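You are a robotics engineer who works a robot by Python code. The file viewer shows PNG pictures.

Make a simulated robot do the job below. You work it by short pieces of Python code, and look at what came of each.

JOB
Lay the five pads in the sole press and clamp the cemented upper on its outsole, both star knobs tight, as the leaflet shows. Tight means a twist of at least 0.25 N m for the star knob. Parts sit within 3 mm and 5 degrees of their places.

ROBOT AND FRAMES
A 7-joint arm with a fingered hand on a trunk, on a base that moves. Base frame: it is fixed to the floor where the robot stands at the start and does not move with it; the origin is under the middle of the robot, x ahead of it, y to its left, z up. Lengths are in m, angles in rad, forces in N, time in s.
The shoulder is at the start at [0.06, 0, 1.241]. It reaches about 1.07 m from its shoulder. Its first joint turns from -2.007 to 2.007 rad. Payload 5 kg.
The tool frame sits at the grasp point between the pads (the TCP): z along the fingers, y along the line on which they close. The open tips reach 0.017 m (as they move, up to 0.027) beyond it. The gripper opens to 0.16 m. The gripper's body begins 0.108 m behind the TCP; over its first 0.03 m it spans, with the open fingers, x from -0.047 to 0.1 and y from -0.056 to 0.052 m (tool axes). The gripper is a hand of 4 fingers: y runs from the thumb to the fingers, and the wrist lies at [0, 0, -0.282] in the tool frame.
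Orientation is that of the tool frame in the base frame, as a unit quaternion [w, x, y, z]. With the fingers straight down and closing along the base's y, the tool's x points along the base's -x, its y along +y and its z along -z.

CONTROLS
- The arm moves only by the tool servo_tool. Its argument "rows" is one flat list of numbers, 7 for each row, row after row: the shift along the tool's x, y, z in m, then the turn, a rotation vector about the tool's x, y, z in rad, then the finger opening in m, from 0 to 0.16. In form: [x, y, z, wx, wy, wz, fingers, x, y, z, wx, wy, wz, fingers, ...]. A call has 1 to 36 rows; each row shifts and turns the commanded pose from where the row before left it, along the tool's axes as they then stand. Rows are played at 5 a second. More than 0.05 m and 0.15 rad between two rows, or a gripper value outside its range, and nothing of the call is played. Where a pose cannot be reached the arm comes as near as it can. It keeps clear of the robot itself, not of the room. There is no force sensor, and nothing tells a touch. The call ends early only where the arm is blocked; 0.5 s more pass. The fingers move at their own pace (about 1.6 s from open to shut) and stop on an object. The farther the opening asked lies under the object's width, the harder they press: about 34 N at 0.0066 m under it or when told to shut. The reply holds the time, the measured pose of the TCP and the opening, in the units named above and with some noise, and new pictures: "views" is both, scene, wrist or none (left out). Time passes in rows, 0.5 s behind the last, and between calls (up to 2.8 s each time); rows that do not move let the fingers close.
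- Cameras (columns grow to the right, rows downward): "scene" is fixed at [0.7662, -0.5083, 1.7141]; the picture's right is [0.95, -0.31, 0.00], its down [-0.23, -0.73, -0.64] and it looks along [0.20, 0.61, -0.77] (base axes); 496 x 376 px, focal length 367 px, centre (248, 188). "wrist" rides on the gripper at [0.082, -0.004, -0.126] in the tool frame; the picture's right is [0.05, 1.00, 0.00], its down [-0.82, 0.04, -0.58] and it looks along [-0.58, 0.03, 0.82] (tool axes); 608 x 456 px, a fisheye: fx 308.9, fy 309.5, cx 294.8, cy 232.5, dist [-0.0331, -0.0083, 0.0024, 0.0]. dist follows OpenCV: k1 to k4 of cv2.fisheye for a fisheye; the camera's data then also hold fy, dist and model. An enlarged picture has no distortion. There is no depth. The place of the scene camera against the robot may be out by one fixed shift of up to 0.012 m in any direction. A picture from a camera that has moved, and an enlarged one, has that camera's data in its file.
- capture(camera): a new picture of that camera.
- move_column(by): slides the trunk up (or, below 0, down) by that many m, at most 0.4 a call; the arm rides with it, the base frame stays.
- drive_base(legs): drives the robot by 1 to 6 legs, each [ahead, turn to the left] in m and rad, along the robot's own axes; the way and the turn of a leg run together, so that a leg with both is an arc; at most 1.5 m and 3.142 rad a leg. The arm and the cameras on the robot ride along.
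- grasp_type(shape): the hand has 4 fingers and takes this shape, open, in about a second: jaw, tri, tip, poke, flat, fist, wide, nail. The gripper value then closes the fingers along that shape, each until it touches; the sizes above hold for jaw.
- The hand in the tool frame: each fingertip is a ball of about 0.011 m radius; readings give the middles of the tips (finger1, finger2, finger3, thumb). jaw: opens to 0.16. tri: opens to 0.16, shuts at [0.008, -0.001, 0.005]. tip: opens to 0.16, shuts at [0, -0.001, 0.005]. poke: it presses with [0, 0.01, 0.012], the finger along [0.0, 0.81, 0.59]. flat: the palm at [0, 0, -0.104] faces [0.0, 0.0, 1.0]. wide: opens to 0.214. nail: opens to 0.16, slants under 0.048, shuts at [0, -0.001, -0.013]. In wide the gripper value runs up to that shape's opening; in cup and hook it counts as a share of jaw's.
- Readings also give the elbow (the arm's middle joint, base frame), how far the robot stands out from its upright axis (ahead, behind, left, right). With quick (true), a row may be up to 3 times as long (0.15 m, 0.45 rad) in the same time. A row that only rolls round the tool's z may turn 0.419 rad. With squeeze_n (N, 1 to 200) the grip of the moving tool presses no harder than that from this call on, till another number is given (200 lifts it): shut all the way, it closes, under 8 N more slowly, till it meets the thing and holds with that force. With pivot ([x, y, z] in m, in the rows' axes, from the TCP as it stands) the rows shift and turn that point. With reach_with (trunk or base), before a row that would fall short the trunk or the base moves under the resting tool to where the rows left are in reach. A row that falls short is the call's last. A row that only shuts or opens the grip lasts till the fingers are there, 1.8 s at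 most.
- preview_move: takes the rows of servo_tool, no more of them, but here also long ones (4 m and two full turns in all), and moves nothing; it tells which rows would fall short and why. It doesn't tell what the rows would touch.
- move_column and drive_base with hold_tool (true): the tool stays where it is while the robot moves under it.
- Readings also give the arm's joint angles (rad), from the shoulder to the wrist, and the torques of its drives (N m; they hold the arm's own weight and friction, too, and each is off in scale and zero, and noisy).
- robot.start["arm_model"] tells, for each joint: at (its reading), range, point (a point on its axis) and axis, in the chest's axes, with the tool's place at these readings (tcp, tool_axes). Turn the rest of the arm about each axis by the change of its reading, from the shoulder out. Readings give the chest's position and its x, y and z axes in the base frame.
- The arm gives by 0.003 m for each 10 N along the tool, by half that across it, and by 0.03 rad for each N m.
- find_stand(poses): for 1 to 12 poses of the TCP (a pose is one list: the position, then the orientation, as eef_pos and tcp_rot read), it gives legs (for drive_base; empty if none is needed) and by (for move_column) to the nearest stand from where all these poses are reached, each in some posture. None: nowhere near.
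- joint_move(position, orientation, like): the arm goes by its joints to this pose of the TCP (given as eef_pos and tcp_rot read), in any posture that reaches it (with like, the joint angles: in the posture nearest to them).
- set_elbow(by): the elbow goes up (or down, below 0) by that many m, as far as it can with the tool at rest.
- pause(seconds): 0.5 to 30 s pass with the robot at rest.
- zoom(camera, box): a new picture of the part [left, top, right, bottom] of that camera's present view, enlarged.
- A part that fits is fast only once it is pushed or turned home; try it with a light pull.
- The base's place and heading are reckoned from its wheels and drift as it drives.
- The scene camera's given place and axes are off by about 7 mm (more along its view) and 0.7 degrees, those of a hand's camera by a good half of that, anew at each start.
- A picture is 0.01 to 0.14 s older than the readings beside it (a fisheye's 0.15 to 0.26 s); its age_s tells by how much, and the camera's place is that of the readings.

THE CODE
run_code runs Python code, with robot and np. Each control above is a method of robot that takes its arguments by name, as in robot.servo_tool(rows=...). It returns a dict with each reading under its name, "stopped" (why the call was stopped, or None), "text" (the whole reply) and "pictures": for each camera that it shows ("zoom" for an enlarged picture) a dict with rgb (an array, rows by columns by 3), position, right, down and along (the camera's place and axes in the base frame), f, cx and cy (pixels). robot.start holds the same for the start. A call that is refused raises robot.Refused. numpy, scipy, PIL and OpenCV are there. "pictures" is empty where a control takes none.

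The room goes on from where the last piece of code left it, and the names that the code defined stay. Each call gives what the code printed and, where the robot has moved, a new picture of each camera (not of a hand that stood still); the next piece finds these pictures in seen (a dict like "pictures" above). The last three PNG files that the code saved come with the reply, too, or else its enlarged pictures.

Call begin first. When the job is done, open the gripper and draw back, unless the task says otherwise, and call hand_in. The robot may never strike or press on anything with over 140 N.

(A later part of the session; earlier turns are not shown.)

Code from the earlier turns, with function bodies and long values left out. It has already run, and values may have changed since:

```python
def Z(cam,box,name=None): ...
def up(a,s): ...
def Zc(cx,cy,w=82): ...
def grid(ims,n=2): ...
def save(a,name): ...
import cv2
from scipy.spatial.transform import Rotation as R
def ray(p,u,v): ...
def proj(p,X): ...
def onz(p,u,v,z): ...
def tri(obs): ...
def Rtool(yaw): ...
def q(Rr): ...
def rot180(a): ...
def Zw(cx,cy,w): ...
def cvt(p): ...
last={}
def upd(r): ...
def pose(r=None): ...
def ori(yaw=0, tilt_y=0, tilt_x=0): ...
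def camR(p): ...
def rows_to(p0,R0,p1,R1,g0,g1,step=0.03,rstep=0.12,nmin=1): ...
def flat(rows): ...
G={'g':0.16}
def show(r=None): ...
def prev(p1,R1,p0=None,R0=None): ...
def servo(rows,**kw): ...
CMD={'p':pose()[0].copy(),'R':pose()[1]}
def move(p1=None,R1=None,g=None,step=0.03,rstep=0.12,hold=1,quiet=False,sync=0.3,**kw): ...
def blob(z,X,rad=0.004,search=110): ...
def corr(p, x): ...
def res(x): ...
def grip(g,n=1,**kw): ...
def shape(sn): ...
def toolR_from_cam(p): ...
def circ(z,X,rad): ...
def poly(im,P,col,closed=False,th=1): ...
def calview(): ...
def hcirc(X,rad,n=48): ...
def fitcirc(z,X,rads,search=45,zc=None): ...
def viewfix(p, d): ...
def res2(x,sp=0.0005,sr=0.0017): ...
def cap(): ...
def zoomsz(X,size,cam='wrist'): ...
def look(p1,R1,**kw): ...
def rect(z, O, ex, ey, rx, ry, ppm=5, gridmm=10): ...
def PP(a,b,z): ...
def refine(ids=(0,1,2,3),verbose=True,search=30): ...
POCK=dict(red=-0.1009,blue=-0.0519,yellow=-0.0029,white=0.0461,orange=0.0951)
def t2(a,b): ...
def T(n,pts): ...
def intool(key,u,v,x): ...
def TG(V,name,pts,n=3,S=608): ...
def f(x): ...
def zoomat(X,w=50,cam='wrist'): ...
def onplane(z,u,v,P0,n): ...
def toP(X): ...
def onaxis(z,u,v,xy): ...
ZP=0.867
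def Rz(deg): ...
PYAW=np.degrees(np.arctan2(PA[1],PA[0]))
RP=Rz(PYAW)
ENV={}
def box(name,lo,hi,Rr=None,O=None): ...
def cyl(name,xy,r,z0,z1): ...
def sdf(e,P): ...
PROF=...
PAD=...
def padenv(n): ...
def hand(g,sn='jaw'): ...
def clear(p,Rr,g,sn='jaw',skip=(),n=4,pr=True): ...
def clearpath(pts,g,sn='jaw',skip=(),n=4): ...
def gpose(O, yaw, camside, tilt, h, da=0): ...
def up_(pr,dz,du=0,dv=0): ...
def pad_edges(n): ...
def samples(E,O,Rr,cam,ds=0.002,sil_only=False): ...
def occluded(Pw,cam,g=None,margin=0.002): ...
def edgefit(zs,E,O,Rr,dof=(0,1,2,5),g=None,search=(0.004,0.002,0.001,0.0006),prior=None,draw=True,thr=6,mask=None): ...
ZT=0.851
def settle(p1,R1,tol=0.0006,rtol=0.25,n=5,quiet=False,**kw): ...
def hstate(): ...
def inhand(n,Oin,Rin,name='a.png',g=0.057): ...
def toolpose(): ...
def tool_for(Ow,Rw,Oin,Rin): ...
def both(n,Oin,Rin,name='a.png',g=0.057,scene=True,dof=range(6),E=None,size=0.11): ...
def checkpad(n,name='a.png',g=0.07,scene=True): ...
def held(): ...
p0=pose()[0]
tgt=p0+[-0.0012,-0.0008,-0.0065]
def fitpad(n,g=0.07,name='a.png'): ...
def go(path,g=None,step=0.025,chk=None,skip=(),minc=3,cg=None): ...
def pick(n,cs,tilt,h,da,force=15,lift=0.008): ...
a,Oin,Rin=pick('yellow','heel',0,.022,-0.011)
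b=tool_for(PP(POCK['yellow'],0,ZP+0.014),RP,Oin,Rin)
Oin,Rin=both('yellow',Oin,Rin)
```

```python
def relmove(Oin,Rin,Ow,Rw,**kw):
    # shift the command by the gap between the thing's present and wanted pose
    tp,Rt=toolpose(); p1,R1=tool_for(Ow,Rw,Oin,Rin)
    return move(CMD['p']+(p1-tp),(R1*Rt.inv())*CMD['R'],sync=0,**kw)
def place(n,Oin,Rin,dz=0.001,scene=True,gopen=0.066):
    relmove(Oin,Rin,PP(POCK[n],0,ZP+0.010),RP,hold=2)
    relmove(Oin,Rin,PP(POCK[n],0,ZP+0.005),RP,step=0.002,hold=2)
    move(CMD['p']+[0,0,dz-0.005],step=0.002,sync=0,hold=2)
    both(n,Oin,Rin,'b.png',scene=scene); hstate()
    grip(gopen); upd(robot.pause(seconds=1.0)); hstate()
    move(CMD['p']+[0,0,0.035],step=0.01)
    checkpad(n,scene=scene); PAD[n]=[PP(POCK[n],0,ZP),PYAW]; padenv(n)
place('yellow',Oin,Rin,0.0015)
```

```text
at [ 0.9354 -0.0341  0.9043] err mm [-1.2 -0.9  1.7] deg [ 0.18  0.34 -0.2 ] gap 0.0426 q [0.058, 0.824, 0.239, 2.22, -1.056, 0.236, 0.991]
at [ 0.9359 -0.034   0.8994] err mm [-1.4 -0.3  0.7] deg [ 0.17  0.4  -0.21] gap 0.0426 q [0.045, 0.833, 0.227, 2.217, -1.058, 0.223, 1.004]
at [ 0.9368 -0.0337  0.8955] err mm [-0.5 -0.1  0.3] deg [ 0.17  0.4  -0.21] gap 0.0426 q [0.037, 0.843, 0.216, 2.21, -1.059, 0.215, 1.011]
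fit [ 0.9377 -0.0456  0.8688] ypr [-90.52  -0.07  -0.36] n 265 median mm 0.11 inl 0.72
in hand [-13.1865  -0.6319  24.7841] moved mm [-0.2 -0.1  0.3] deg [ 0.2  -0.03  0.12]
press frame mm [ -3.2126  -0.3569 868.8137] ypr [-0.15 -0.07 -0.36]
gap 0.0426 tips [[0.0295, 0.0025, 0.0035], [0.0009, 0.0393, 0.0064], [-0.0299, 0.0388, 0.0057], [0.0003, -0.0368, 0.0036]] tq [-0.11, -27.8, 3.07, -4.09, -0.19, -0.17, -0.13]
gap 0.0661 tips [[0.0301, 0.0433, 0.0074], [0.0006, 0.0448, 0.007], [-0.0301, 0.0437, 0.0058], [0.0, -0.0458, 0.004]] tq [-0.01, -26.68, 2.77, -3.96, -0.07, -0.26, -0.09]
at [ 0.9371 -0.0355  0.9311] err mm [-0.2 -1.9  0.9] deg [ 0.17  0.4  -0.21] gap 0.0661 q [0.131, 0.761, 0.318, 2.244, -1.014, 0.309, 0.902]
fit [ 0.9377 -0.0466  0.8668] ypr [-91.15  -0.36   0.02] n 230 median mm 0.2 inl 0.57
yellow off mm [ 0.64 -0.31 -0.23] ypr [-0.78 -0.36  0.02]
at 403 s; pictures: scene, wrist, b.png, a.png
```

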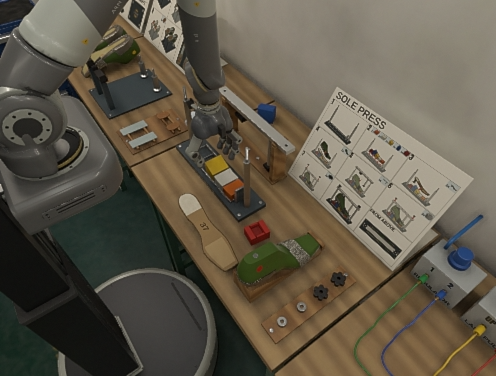

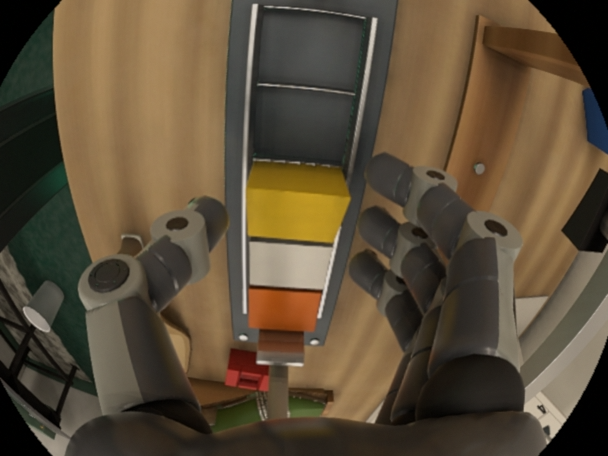

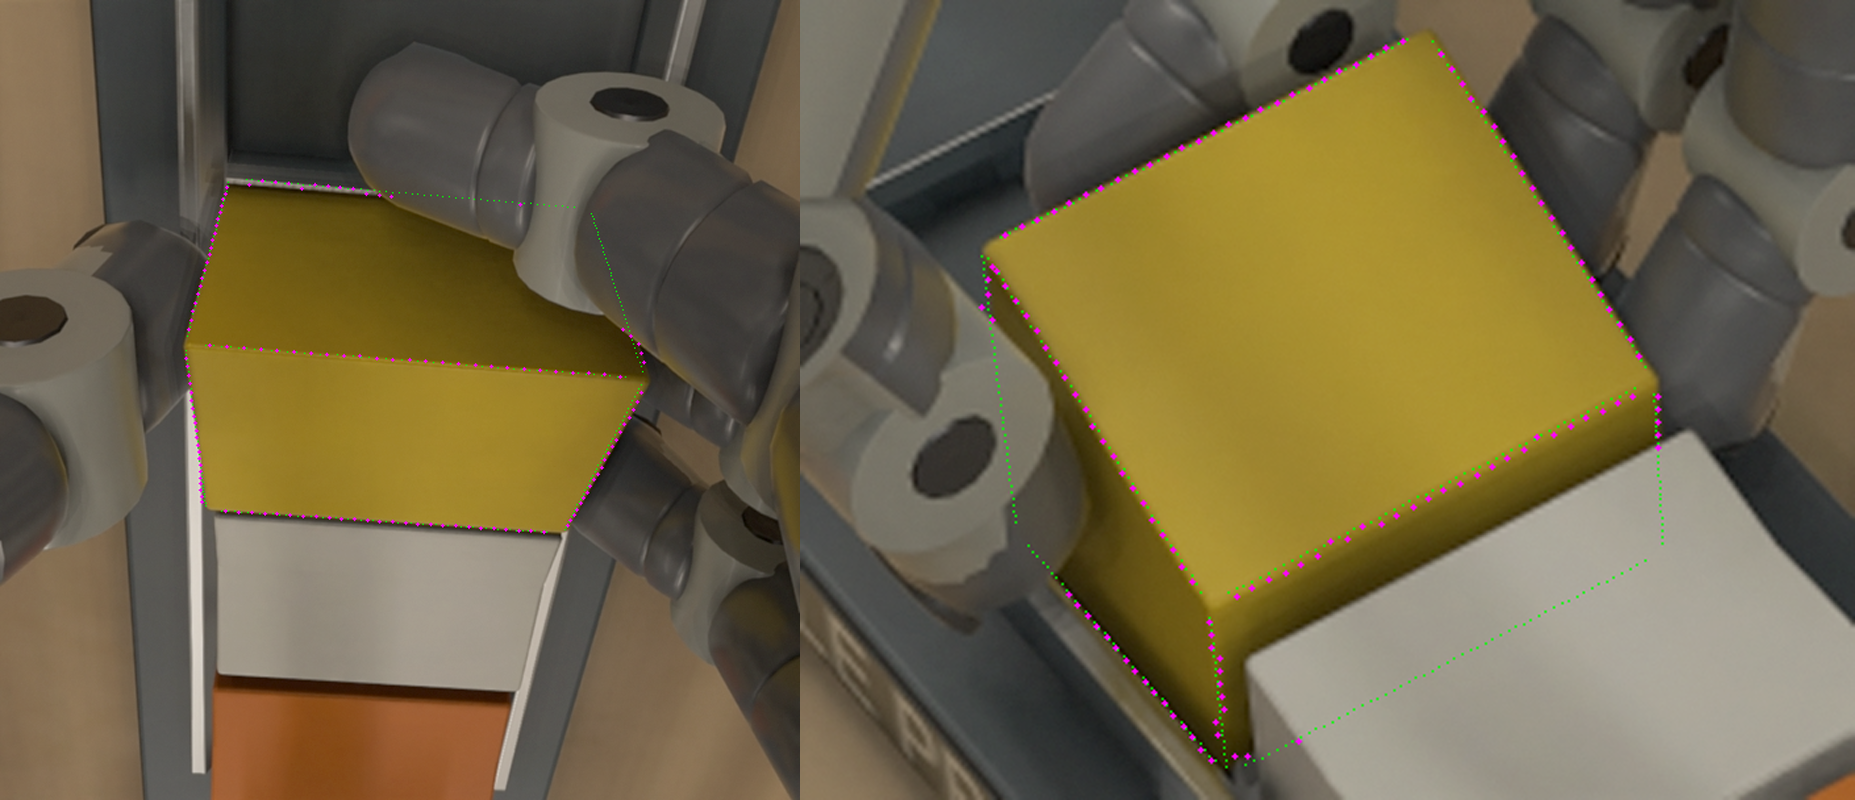

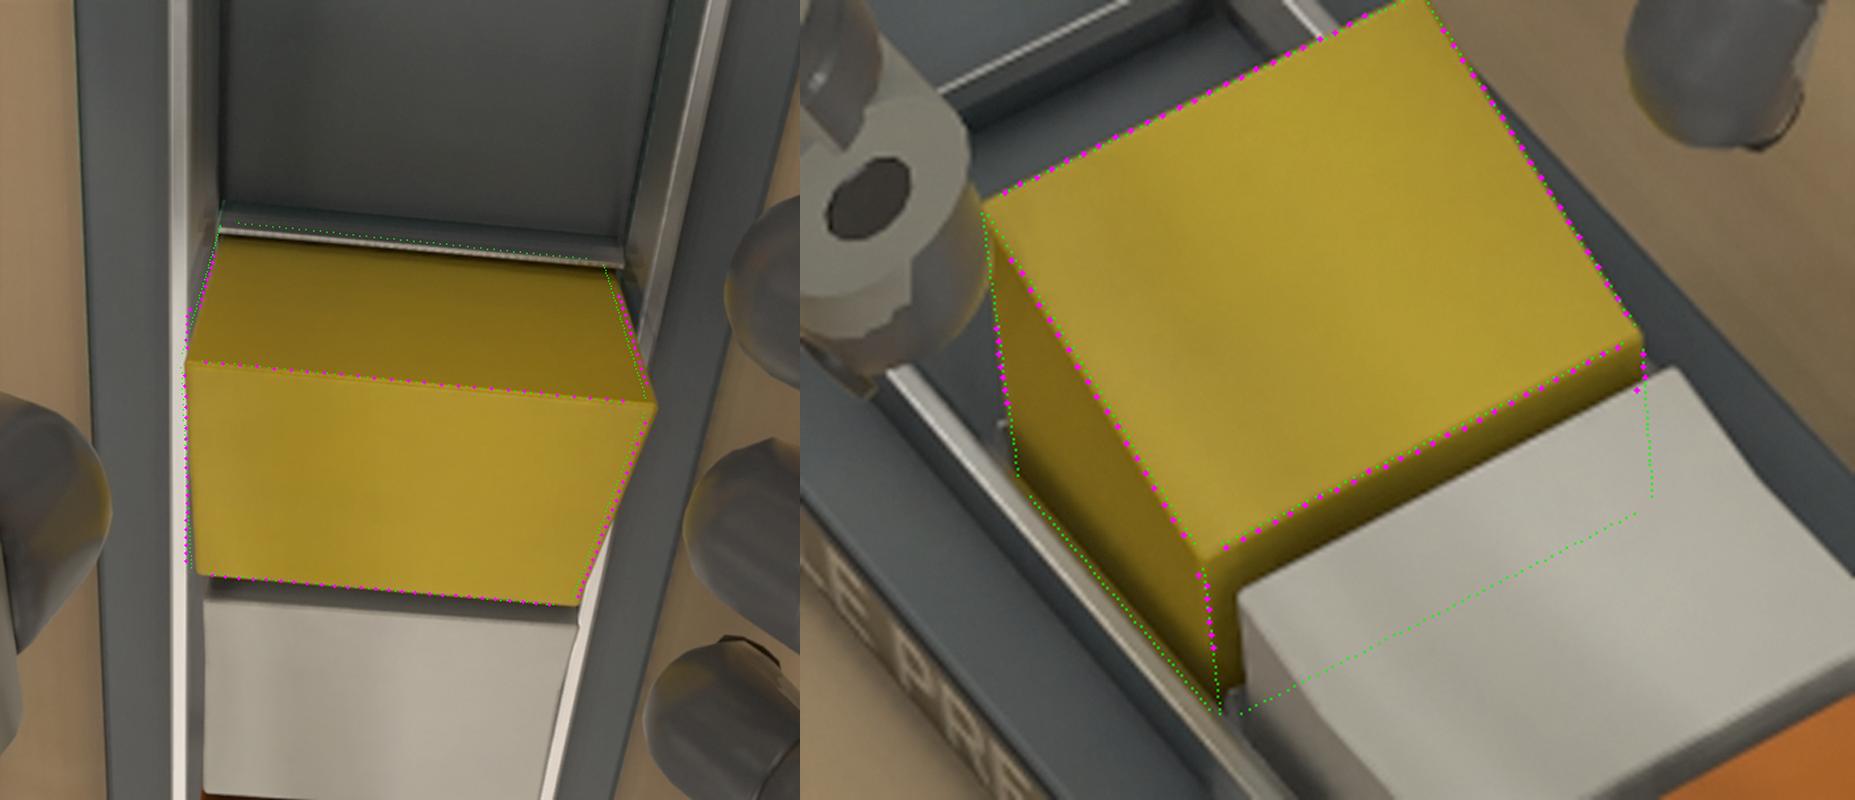

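```python
PAD['blue'][0][2]=ZT
a=gpose(*PAD['blue'],'toe',0,.038,-0.011)
clearpath([up_(a,0.25),a],0.07,skip=['blue'])
bb=gpose(PP(POCK['blue'],0,ZP),PYAW,'toe',0,.038,-0.011); clearpath([up_(bb,0.25),bb],0.066,skip=['blue'])
def prevpath(path):
    rows=[];p0,R0=CMD['p'],CMD['R']
    for p1,R1 in path:
        rows+=rows_to(p0,R0,np.array(p1),R1,0.07,0.07,step=0.15,rstep=0.5); p0,R0=np.array(p1),R1
    t=robot.preview_move(rows=flat(rows))['text']; print([l for l in t.split('\n') if not l.startswith('fingertips')])
prevpath([(np.array([0.938,-0.03,1.13]),CMD['R']),(np.array([1.1,0.05,1.13]),a[1]),up_(a,0.24),a,up_(a,0.24),(np.array([1.05,0.02,1.15]),ori(-50)),(np.array([1.0,0.02,1.15]),ori(20)),up_(bb,0.24),bb])
go([(np.array([0.938,-0.03,1.13]),CMD['R']),(np.array([1.1,0.05,1.13]),a[1]),up_(a,0.24,-0.01),up_(a,0.08)],g=0.07)
upd(robot.pause(seconds=0.5)); cap(); fitpad('blue',name='b.png')
a,Oin,Rin=pick('blue','toe',0,.038,-0.011,force=20)
```

```text
[(23.1, 'wall', 'cam'), (25.0, 'table', 'f1tip'), (44.5, 'other', 'th'), (47.1, 'upL', 'palm')]
[(6.4, 'yellow', 'f1tip'), (18.1, 'rail-', 'f3tip'), (19.0, 'rail+', 'thtip'), (19.4, 'postL', 'box')]
['every row is in reach']
[(9.5, 'yellow', 'f2tip'), (23.1, 'wall', 'cam'), (26.8, 'white', 'f3tip'), (30.2, 'postL', 'cam')]
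at [ 0.9387 -0.03    1.1302] err mm [ 0.7 -0.   0.2] deg [ 0.12  0.28 -0.15] gap 0.0691 q [0.599, 0.316, 0.855, 2.271, -0.579, 0.806, 0.269]
at [1.0997 0.0492 1.1291] err mm [-0.3 -0.8 -0.9] deg [0.21 0.15 0.24] gap 0.0692 q [0.129, 0.635, 0.531, 1.698, -0.67, 1.072, 1.175]
at [1.2122 0.0772 1.1338] err mm [-2.6 -1.7 -0.2] deg [ 0.    0.   -0.17] gap 0.0692 q [-0.023, 0.897, 0.443, 1.18, -0.759, 1.351, 1.011]
at [1.2248 0.0773 0.977 ] err mm [ 0.1 -1.6  3. ] deg [ 0.    0.   -0.17] gap 0.0692 q [-0.031, 1.155, 0.436, 1.129, -0.799, 1.121, 1.134]
fit [1.2342 0.085  0.8509] ypr [36.83  0.    0.  ] n 162 median mm 0.06 inl 0.88
at [1.2256 0.0789 0.9235] err mm [ 0.2  0.5 -0.5] deg [0.  0.  0.2] gap 0.0692 q [-0.054, 1.253, 0.414, 1.072, -0.792, 1.065, 1.148]
settled 1 err mm [ 0.2 -0.8  0.1] deg [ 0.    0.   -0.31]
at [1.2256 0.0816 0.8943] err mm [0.2 3.2 0.3] deg [-0.02  0.11 -0.31] gap 0.0692 q [-0.066, 1.307, 0.4, 1.037, -0.785, 1.035, 1.162]
settled 2 err mm [-0.5 -0.9 -1.4] deg [0.  0.  0.2]
gap 0.0449 tips [[0.0302, 0.0371, 0.0066], [0.0, 0.0376, 0.0058], [-0.0302, 0.006, 0.0047], [-0.0002, -0.0397, 0.0042]] tq [-0.4, -41.09, 5.7, -10.6, -0.26, -0.4, -0.1]
at [1.2248 0.0778 0.9008] err mm [-0.6 -0.6 -1.2] deg [-0.02  0.11  0.2 ] gap 0.0434 q [-0.061, 1.29, 0.4, 1.056, -0.782, 1.035, 1.155]
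fit [1.2339 0.0847 0.8596] ypr [38.53  0.18  1.12] n 154 median mm 0.11 inl 0.93
in hand [10.4306 -0.662  39.707 ] moved mm [-0.3  1.  -0.4] deg [ 1.18 -0.12 -1.72]
gap 0.0434 tips [[0.0305, 0.0395, 0.0075], [0.0002, 0.0392, 0.0077], [-0.031, 0.0006, 0.0015], [0.0, -0.0373, 0.0033]] tq [-0.11, -41.94, 6.34, -10.72, -0.14, -0.19, -0.13]
at 424 s; pictures: scene, wrist, b.png, a.png
```

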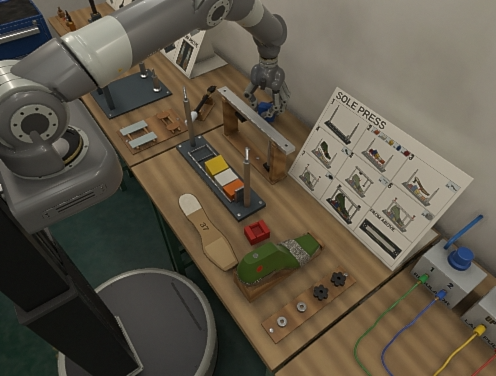

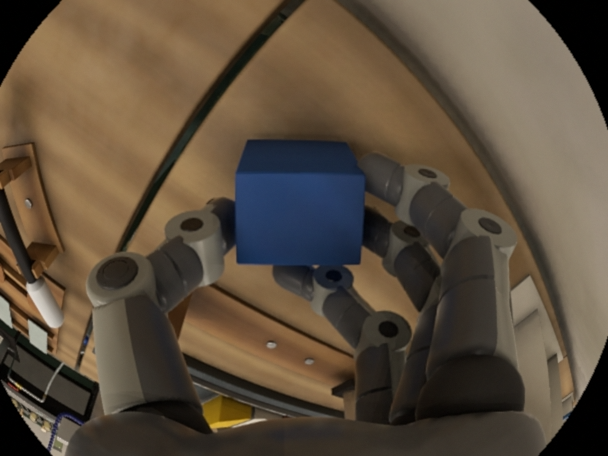

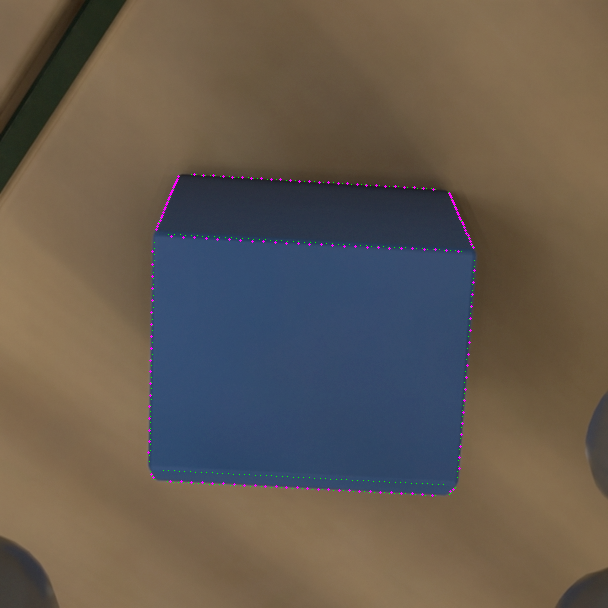

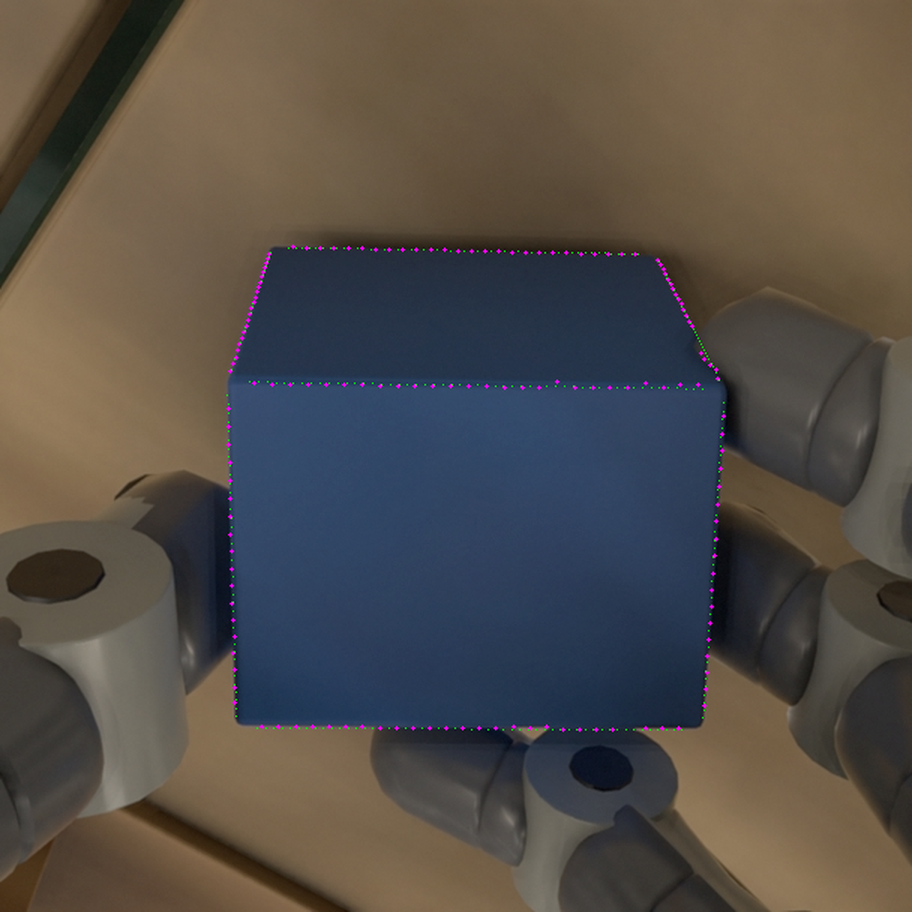

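```python
b=tool_for(PP(POCK['blue'],0,ZP+0.016),RP,Oin,Rin)
go([up_(a,0.05,-0.003),up_(a,0.27,-0.015),(np.array([1.1,0.02,1.17]),ori(-80)),(np.array([1.02,0.0,1.17]),ori(0)),(np.r_[b[0][:2],1.17]+[0,-0.01,0],b[1]),up_(b,0.1),b],step=0.02,chk=held,cg=0.056,minc=1)
settle(*b,n=3)
Oin,Rin=both('blue',Oin,Rin); hstate()
```

```text
[(3.9, 'yellow', 'f1tip'), (21.9, 'postL', 'box'), (22.3, 'wall', 'cam'), (22.4, 'thrL', 'box')]
at [1.2251 0.0784 0.9435] err mm [ 2.7 -0.  -0.5] deg [-0.02  0.11  0.2 ] gap 0.0434 q [-0.054, 1.204, 0.401, 1.11, -0.768, 1.07, 1.141]
at [1.2082 0.077  1.1619] err mm [-2.1 -1.4 -2.1] deg [ 0.26 -0.19 -0.16] gap 0.042 q [-0.01, 0.845, 0.457, 1.197, -0.759, 1.389, 1.0]
at [1.098  0.0192 1.1696] err mm [-2.  -0.8 -0.4] deg [-0.02 -0.32  0.15] gap 0.042 q [0.33, 0.614, 0.74, 1.709, -0.801, 1.176, 0.077]
at [ 1.0194 -0.0023  1.1692] err mm [-0.6 -2.3 -0.8] deg [-0.24 -0.08 -0.05] gap 0.0418 q [0.646, 0.555, 1.063, 1.981, -0.906, 1.124, -1.162]
at [0.9398 0.0045 1.1703] err mm [1.  0.9 0.3] deg [0.06 0.04 0.04] gap 0.0418 q [0.922, 0.637, 1.436, 2.199, -1.084, 1.194, -2.487]
at [0.9382 0.0152 1.0213] err mm [-0.6  1.6 -1.4] deg [-0.03 -0.03 -0.12] gap 0.0418 q [0.613, 0.852, 1.04, 2.241, -1.382, 0.925, -2.121]
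at [0.937  0.0128 0.9222] err mm [-1.8 -0.8 -0.5] deg [-0.03 -0.03 -0.12] gap 0.0418 q [0.461, 1.028, 0.813, 2.189, -1.618, 0.794, -1.899]
settled 2 err mm [-1.5  2.4 -0.2] deg [-0.03 -0.03 -0.12]
fit [0.9355 0.0052 0.8806] ypr [-90.05   1.14  -0.01] n 238 median mm 0.08 inl 0.86
in hand [ 9.7942 -1.0926 40.1123] moved mm [-0.6 -0.4  0.4] deg [-0.06 -1.17 -0.44]
press frame mm [-53.9945  -2.8077 880.5654] ypr [ 0.32  1.14 -0.01]
gap 0.0418 tips [[0.0307, 0.0382, 0.0051], [0.0002, 0.0392, 0.0077], [-0.031, 0.0006, 0.0015], [-0.0001, -0.0363, 0.004]] tq [-0.14, -25.38, 11.6, -3.11, -0.07, -0.09, -0.17]
at 443 s; pictures: scene, wrist, a.png
```

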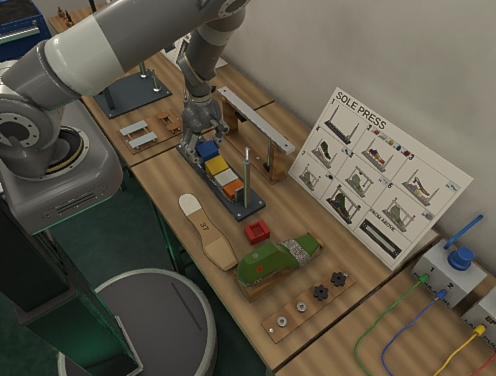

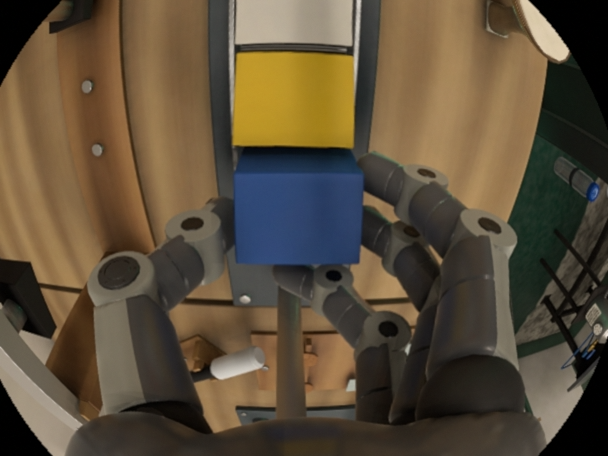

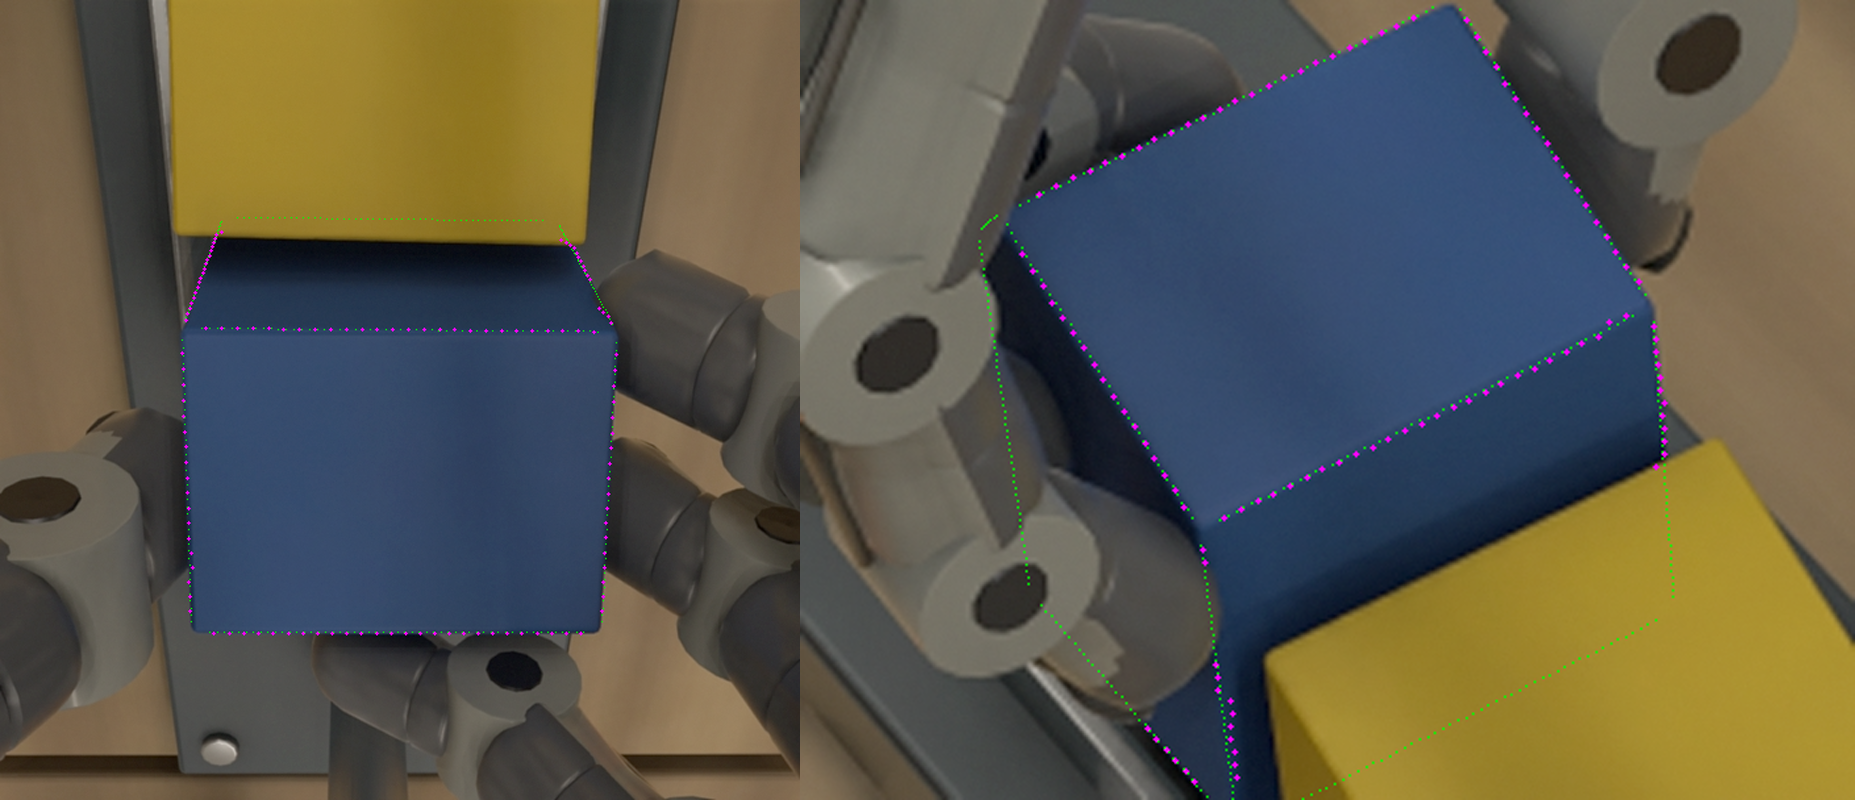

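```python
def objpose(Oin,Rin):
    tp,Rt=toolpose(); return tp+Rt.apply(Oin),Rt*Rin
def align(Oin,Rin,Ow,Rw,tol=0.0007,ztol=0.0012,rtol=0.5,n=6,gain=0.7,**kw):
    for i in range(n+1):
        O,Rr=objpose(Oin,Rin); e=O-Ow; er=(Rr*Rw.inv()).as_rotvec()
        if (np.linalg.norm(e[:2])<tol and abs(e[2])<ztol and np.degrees(np.linalg.norm(er))<rtol) or i==n: break
        gn=1.0 if np.linalg.norm(e)>0.004 else gain
        dR=R.from_rotvec(-gn*er); tp,Rt=toolpose()
        p1=(O-gn*e)+dR.apply(tp-O)
        move(CMD['p']+(p1-tp),dR*CMD['R'],sync=0,hold=3,quiet=True,step=0.004,**kw)
    print('aligned',i,'mm',(e*1000).round(1),'deg',np.degrees(er).round(2))
def place(n,Oin,Rin,dz=0.001,scene=True,gopen=0.066):
    align(Oin,Rin,PP(POCK[n],0,ZP+0.012),RP)
    move(CMD['p']+[0,0,-0.006],step=0.002,sync=0,hold=2)
    align(Oin,Rin,PP(POCK[n],0,ZP+0.006),RP,tol=0.001,n=2)
    move(CMD['p']+[0,0,dz-0.006],step=0.002,sync=0,hold=2)
    both(n,Oin,Rin,'b.png',scene=scene); hstate()
    grip(gopen); upd(robot.pause(seconds=1.0)); hstate()
    move(CMD['p']+[0,0,0.04],step=0.01)
    checkpad(n,scene=scene); PAD[n]=[PP(POCK[n],0,ZP),PYAW]; padenv(n)
place('blue',Oin,Rin,0.001)
```

```text
aligned 3 mm [ 0.3 -0.2 -0. ] deg [-0.26 -0.19  0.24]
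at [0.9415 0.0126 0.9135] err mm [ 0.3  0.6 -1.2] deg [ 0.12 -0.16  0.42] gap 0.0418 q [0.426, 1.04, 0.789, 2.168, -1.634, 0.805, -1.88]
aligned 2 mm [-1.8  0.3 -0.5] deg [ 0.11  0.14 -0.11]
at [0.941  0.0134 0.911 ] err mm [0.4 1.2 0.7] deg [0.17 0.07 0.04] gap 0.0422 q [0.422, 1.051, 0.782, 2.162, -1.635, 0.799, -1.874]
fit [0.9375 0.0026 0.8678] ypr [-90.24   0.12  -0.4 ] n 204 median mm 0.1 inl 0.8
in hand [10.1036 -0.9007 39.3859] moved mm [ 0.3  0.2 -0.7] deg [-0.42 -0.   -0.18]
press frame mm [-51.4369  -0.87   867.8411] ypr [ 0.13  0.12 -0.4 ]
gap 0.0422 tips [[0.0307, 0.0382, 0.0051], [-0.0001, 0.039, 0.0064], [-0.031, 0.0006, 0.0015], [-0.0001, -0.0363, 0.004]] tq [0.19, -25.74, 10.63, -2.87, -0.11, -0.03, -0.1]
gap 0.0663 tips [[0.0297, 0.0437, 0.0071], [-0.0002, 0.044, 0.0073], [-0.0298, 0.0424, 0.0075], [0.0003, -0.0454, 0.0038]] tq [0.17, -25.99, 10.78, -3.41, -0.1, -0.04, -0.19]
at [0.94   0.0121 0.9492] err mm [-0.5 -0.  -1.1] deg [0.17 0.07 0.04] gap 0.0663 q [0.475, 0.974, 0.857, 2.197, -1.546, 0.838, -1.953]
fit [0.9392 0.0004 0.8679] ypr [-90.89  -2.3    2.29] n 206 median mm 0.2 inl 0.63
blue off mm [2.67 0.87 0.91] ypr [-0.52 -2.3   2.29]
at 454 s; pictures: scene, wrist, b.png, a.png
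```

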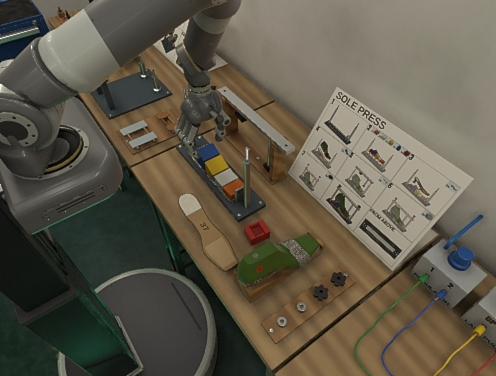

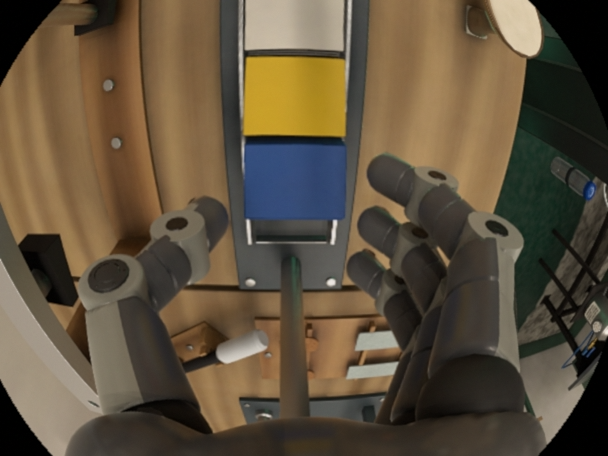

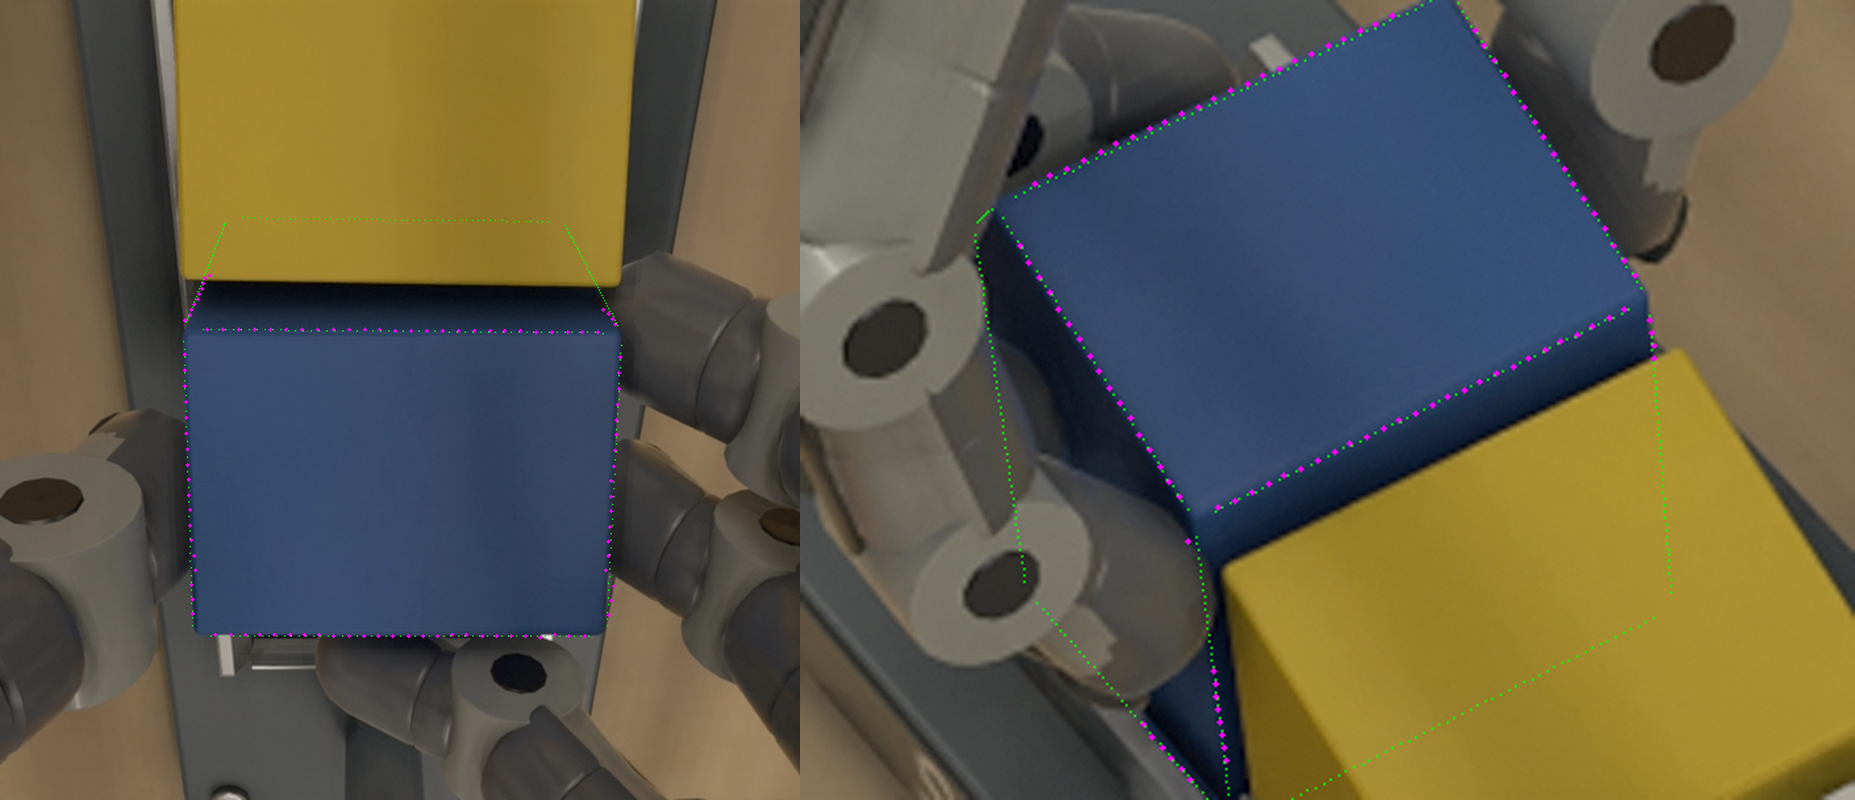

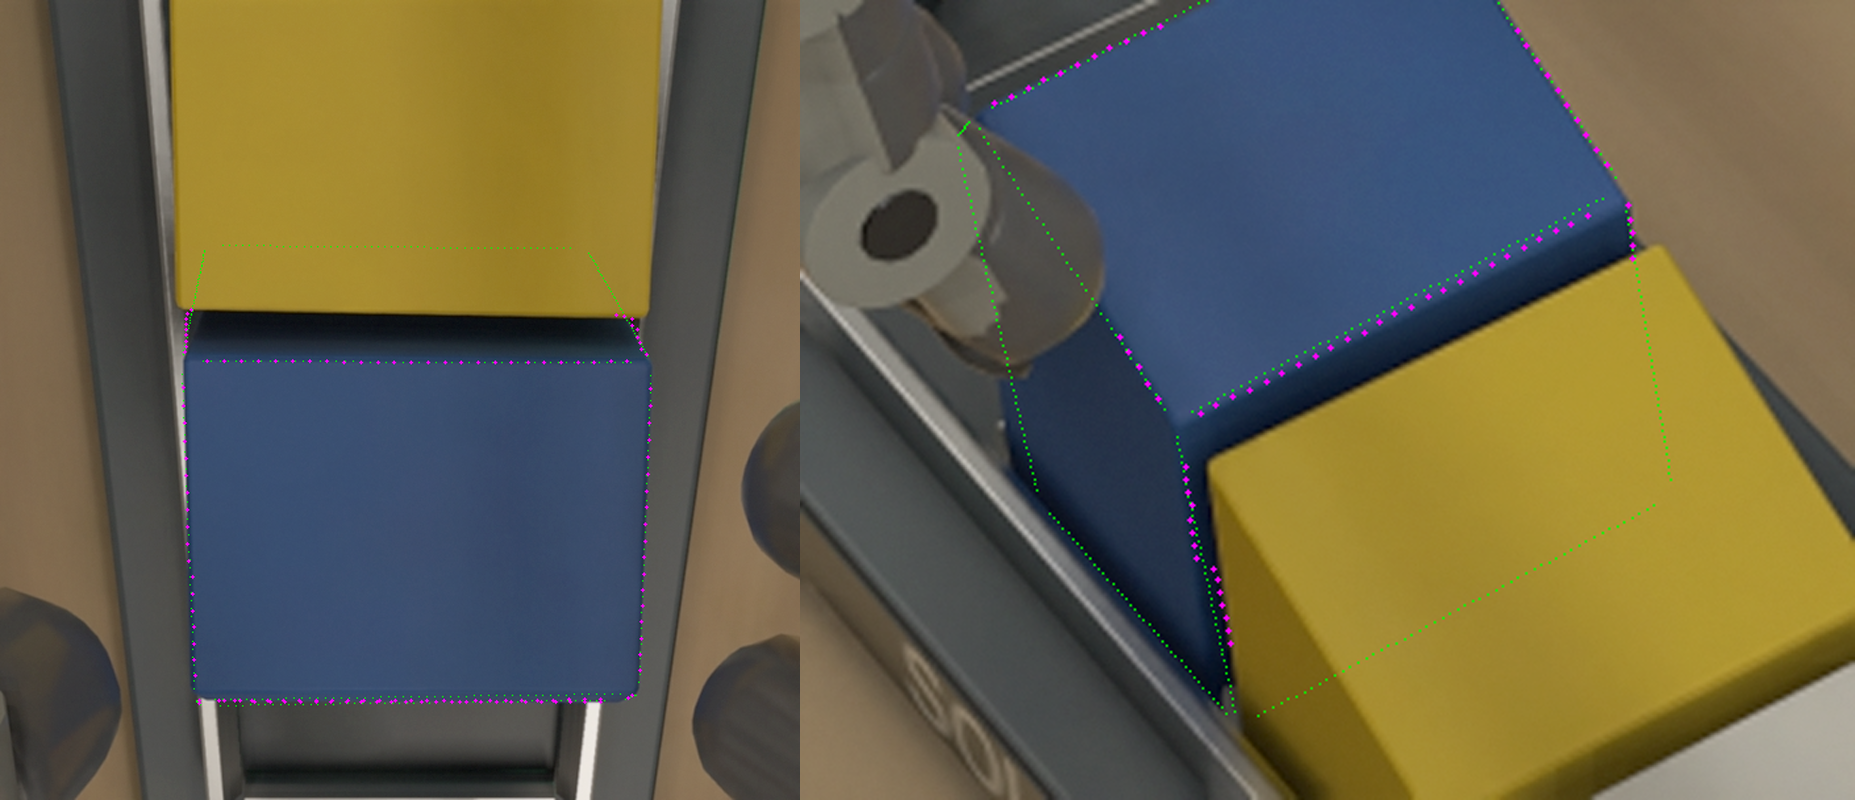

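```python
go([(np.array([0.938,0.0,1.15]),CMD['R']),(np.array([0.9,0.05,1.17]),ori(0))])
upd(robot.pause(seconds=0.5)); tp,Rt=toolpose()
z=zoomsz(tp+[0,0,0.13],0.25,'scene')
im=up(z['rgb'],2).copy(); zz=dict(z); zz['f']*=2;zz['cx']*=2;zz['cy']*=2
H,r_,tags=hand(0.066)
for c,rr,t in zip(H,r_,tags):
    if t in('box','cam'): poly(im,circ(zz,tp+Rt.apply(c),rr),(0,255,0))
save(im,'b.png')
look([0.99,0.0,1.15],ori(0)); d=refine()
ims=[]
for n in ('blue','yellow','white','orange'):
    O=PP(POCK[n],0,ZP); c=O+[0,0,0.03]
    zs=[viewfix(zoomsz(c,0.11),d),zoomsz(c,0.1,'scene')]
    O,Rr,im_=edgefit(zs,pad_edges(n),O,RP,dof=(0,1,2,5),search=(0.002,0.001),mask=lambda P:P[:,2]>0.02)
    print(n,'off mm',((toP(O)-[POCK[n],0,ZP])*1000).round(2),'ypr',(RP.inv()*Rr).as_euler('ZYX',degrees=True).round(2))
    ims.append(np.vstack([cv2.resize(im_[0],(496,496),interpolation=cv2.INTER_AREA),im_[1]]))
save(np.hstack(ims),'a.png')
```

```text
[(8.3, 'blue', 'f2tip'), (20.5, 'thrL', 'box'), (25.9, 'yellow', 'f1tip'), (35.7, 'postL', 'palm')]
at [0.9372 0.0024 1.1507] err mm [-0.8  2.4  0.7] deg [0.12 0.05 0.03] gap 0.0663 q [0.86, 0.63, 1.36, 2.213, -1.093, 1.148, -2.443]
at [0.8989 0.0506 1.1704] err mm [-1.1  0.6  0.4] deg [-0.13 -0.1   0.3 ] gap 0.0663 q [0.763, 0.328, 1.295, 2.276, -0.693, 0.958, -1.011]
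at [0.9903 0.0006 1.1492] err mm [ 0.3  0.6 -0.8] deg [-0.13 -0.1   0.3 ] gap 0.0663 q [0.658, 0.517, 1.056, 2.084, -0.867, 1.026, -1.114]
ids [(0, 1040), (1, 998), (2, 1000), (3, 1002)] before [-0.2  0.8 -0.4 -0.6  0.6 -0.4  0.7  0.5  0.1  0.4  0.2  0.2] after [ 0.1 -0.   0.  -0.2  0.  -0.   0.1  0.   0.  -0.1 -0.  -0. ] D [ 0.04  0.01 -0.47] [ 0.04 -0.02 -0.15]
fit [0.938  0.0036 0.8659] ypr [-90.37   0.     0.  ] n 241 median mm 0.1 inl 0.77
blue off mm [-0.55 -0.39 -1.05] ypr [-0.  0.  0.]
fit [ 0.938  -0.0456  0.8659] ypr [-91.13   0.     0.  ] n 227 median mm 0.15 inl 0.69
yellow off mm [-0.36  0.02 -1.12] ypr [-0.76  0.    0.  ]
fit [ 0.9382 -0.0949  0.8663] ypr [-90.23   0.     0.  ] n 182 median mm 0.11 inl 0.69
white off mm [-0.08  0.47 -0.71] ypr [0.14 0.   0.  ]
fit [ 0.9367 -0.1436  0.8668] ypr [-90.07   0.     0.  ] n 161 median mm 0.1 inl 0.81
orange off mm [-0.35 -0.67 -0.23] ypr [0.3 0.  0. ]
at 462 s; pictures: scene, wrist, b.png, a.png
```

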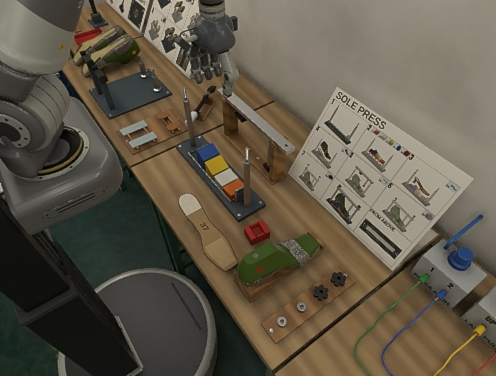

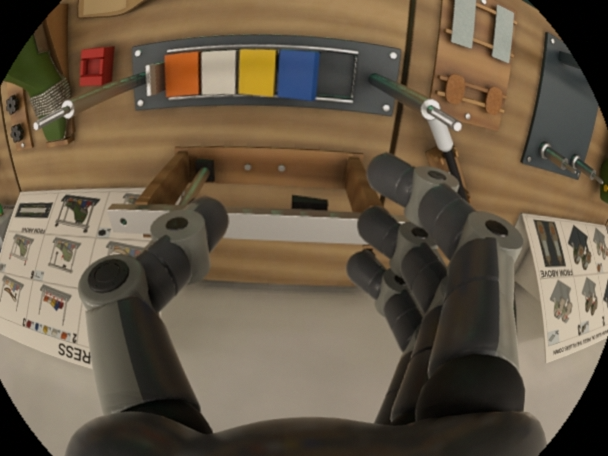

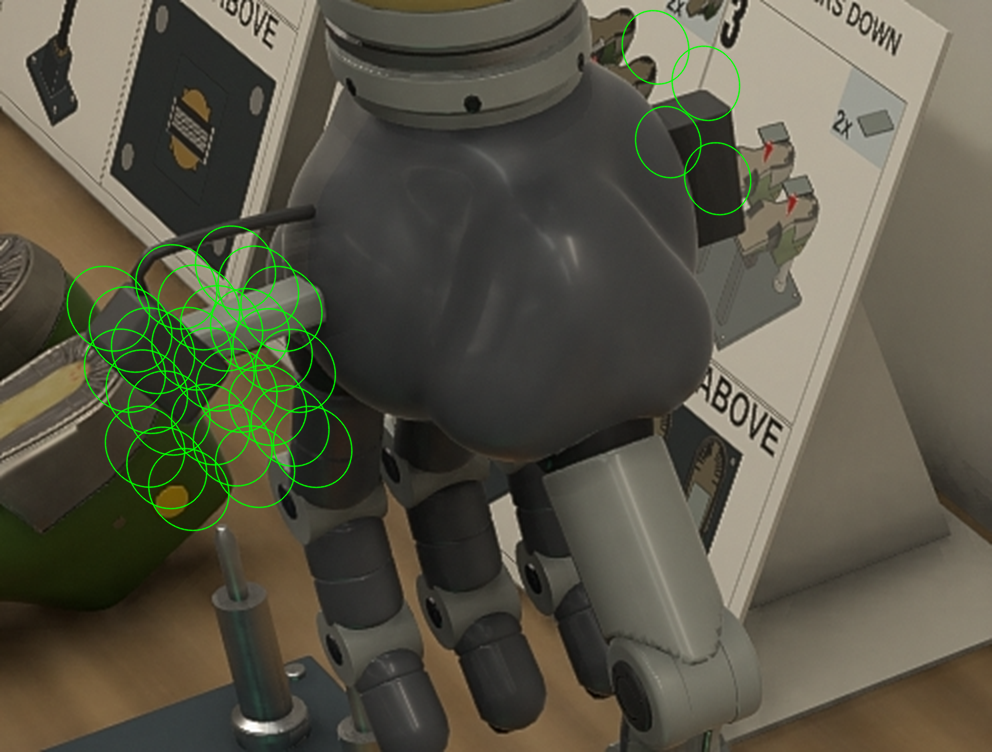

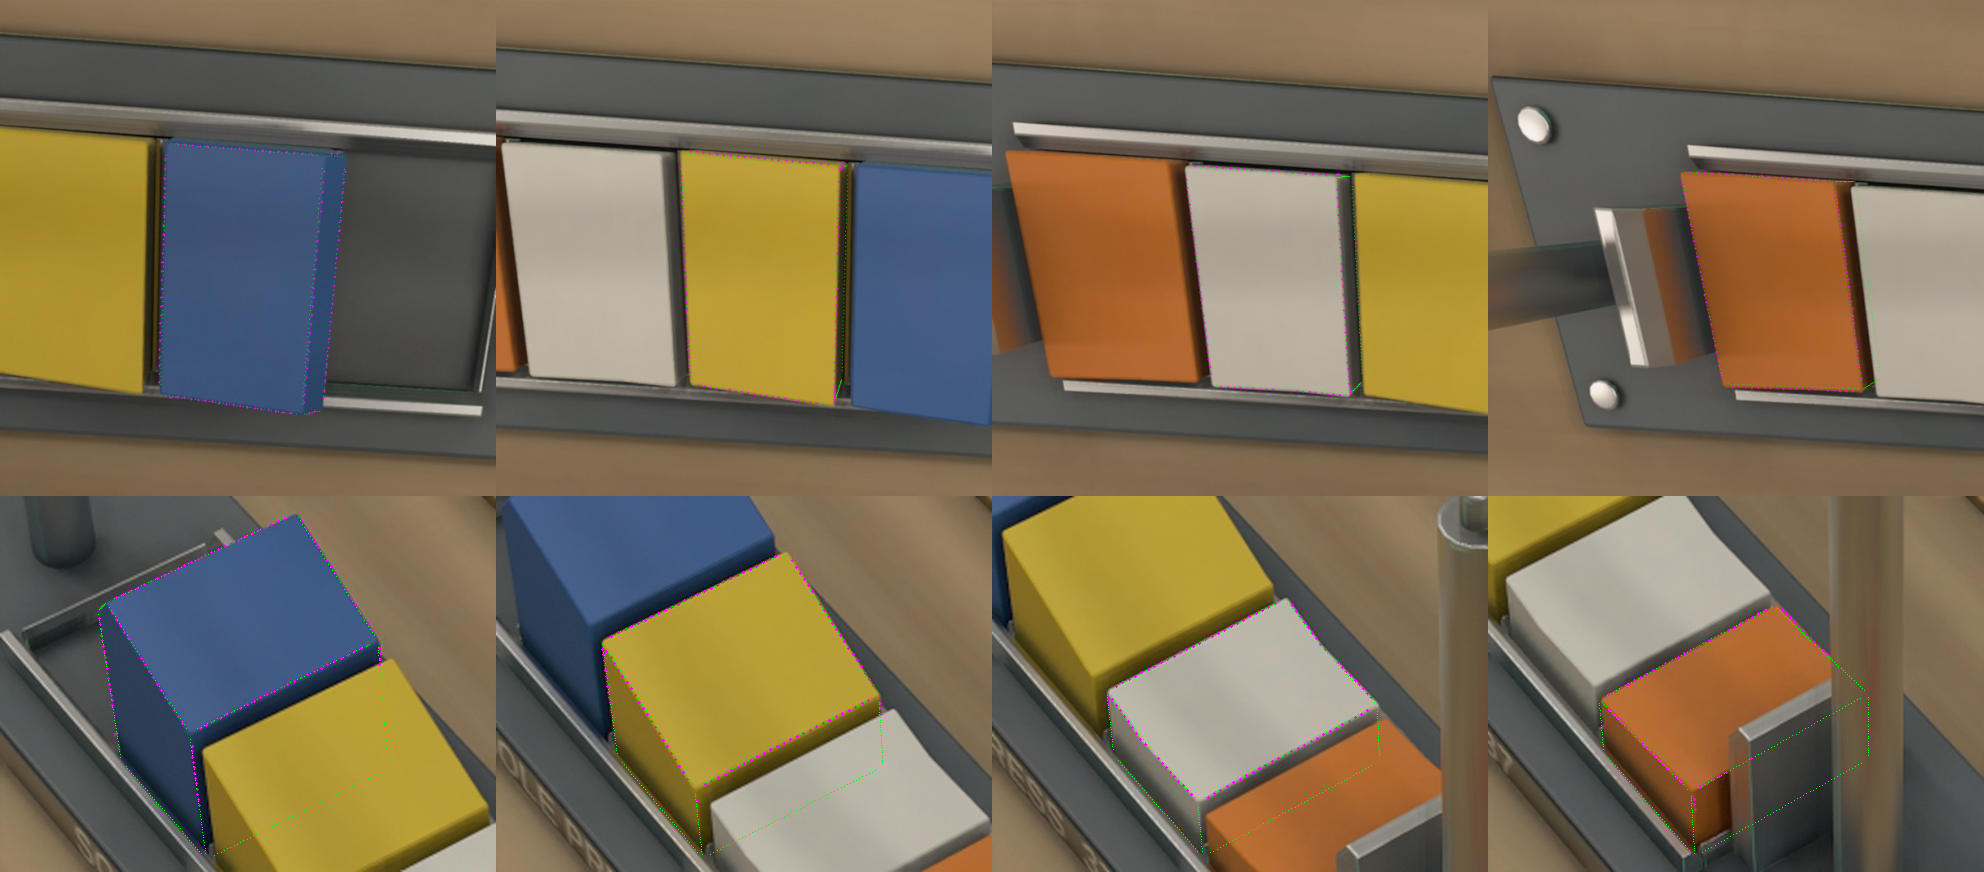

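```python
ZP=0.8662
for n in ('blue','yellow','white','orange'): PAD[n]=[PP(POCK[n],0,ZP),PYAW]; padenv(n)
PAD['red'][0][2]=ZT
a=gpose(*PAD['red'],'toe',4,.023)
clearpath([up_(a,0.25),a],0.07,skip=['red'])
path=[(np.array([0.95,-0.15,1.17]),ori(-90)),(np.array([0.92,-0.3,1.17]),ori(-190)),up_(a,0.29,0,-0.015),up_(a,0.13,0,-0.012),up_(a,0.06,0,-0.003)]
prevpath(path+[a])
go(path,g=0.07,minc=2)
upd(robot.pause(seconds=0.5)); cap(); fitpad('red',name='b.png')
z=zoomsz(PAD['red'][0]+[0,0,0.03],0.07)
save(rect(z,PAD['red'][0]+[0,0,0.030],Rz(PAD['red'][1]).apply([1,0,0]),Rz(PAD['red'][1]).apply([0,1,0]),(-30,40),(-35,35),12,5),'a.png')
z=zoomsz(pose()[0]+[0,0,0.06],0.3,'scene'); save(up(z['rgb'],2),'c.png')
```

```text
[(-0.4, 'last1t', 'cam'), (5.8, 'sole3', 'f1tip'), (7.9, 'table', 'f3tip'), (9.3, 'postR', 'box')]
['every row is in reach']
[(17.4, 'thrR', 'box'), (27.1, 'postR', 'box'), (36.9, 'last1', 'f1tip'), (41.0, 'red', 'f3tip')]
at [ 0.951  -0.1498  1.1693] err mm [ 1.   0.2 -0.7] deg [ 0.07 -0.09 -0.34] gap 0.0681 q [0.862, 0.227, 0.803, 2.211, -0.471, 0.911, -0.15]
at [ 0.9203 -0.2994  1.1681] err mm [ 0.3  0.6 -1.9] deg [ 0.14  0.08 -0.09] gap 0.0681 q [0.911, 0.225, 0.457, 2.157, -0.38, 0.918, 1.131]
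at [ 0.9046 -0.3105  1.1688] err mm [-0.7 -0.1 -0.2] deg [ 0.15 -0.12 -0.23] gap 0.0681 q [0.665, 0.173, 0.188, 2.204, -0.37, 0.873, 2.683]
at [ 0.905  -0.3072  1.0094] err mm [-0.4  0.3  0.4] deg [ 0.1  -0.02 -0.07] gap 0.0679 q [0.466, 0.531, -0.012, 2.253, -0.271, 0.394, 2.869]
at [ 0.9075 -0.2979  0.9383] err mm [ 2.1  0.6 -0.7] deg [ 0.06 -0.18  0.03] gap 0.0679 q [0.365, 0.723, -0.101, 2.222, -0.037, 0.208, 2.779]
fit [ 0.906  -0.2963  0.8561] ypr [-98.76   0.     0.  ] n 144 median mm 0.02 inl 0.88
at 476 s; pictures: scene, wrist, b.png, a.png, c.png
```

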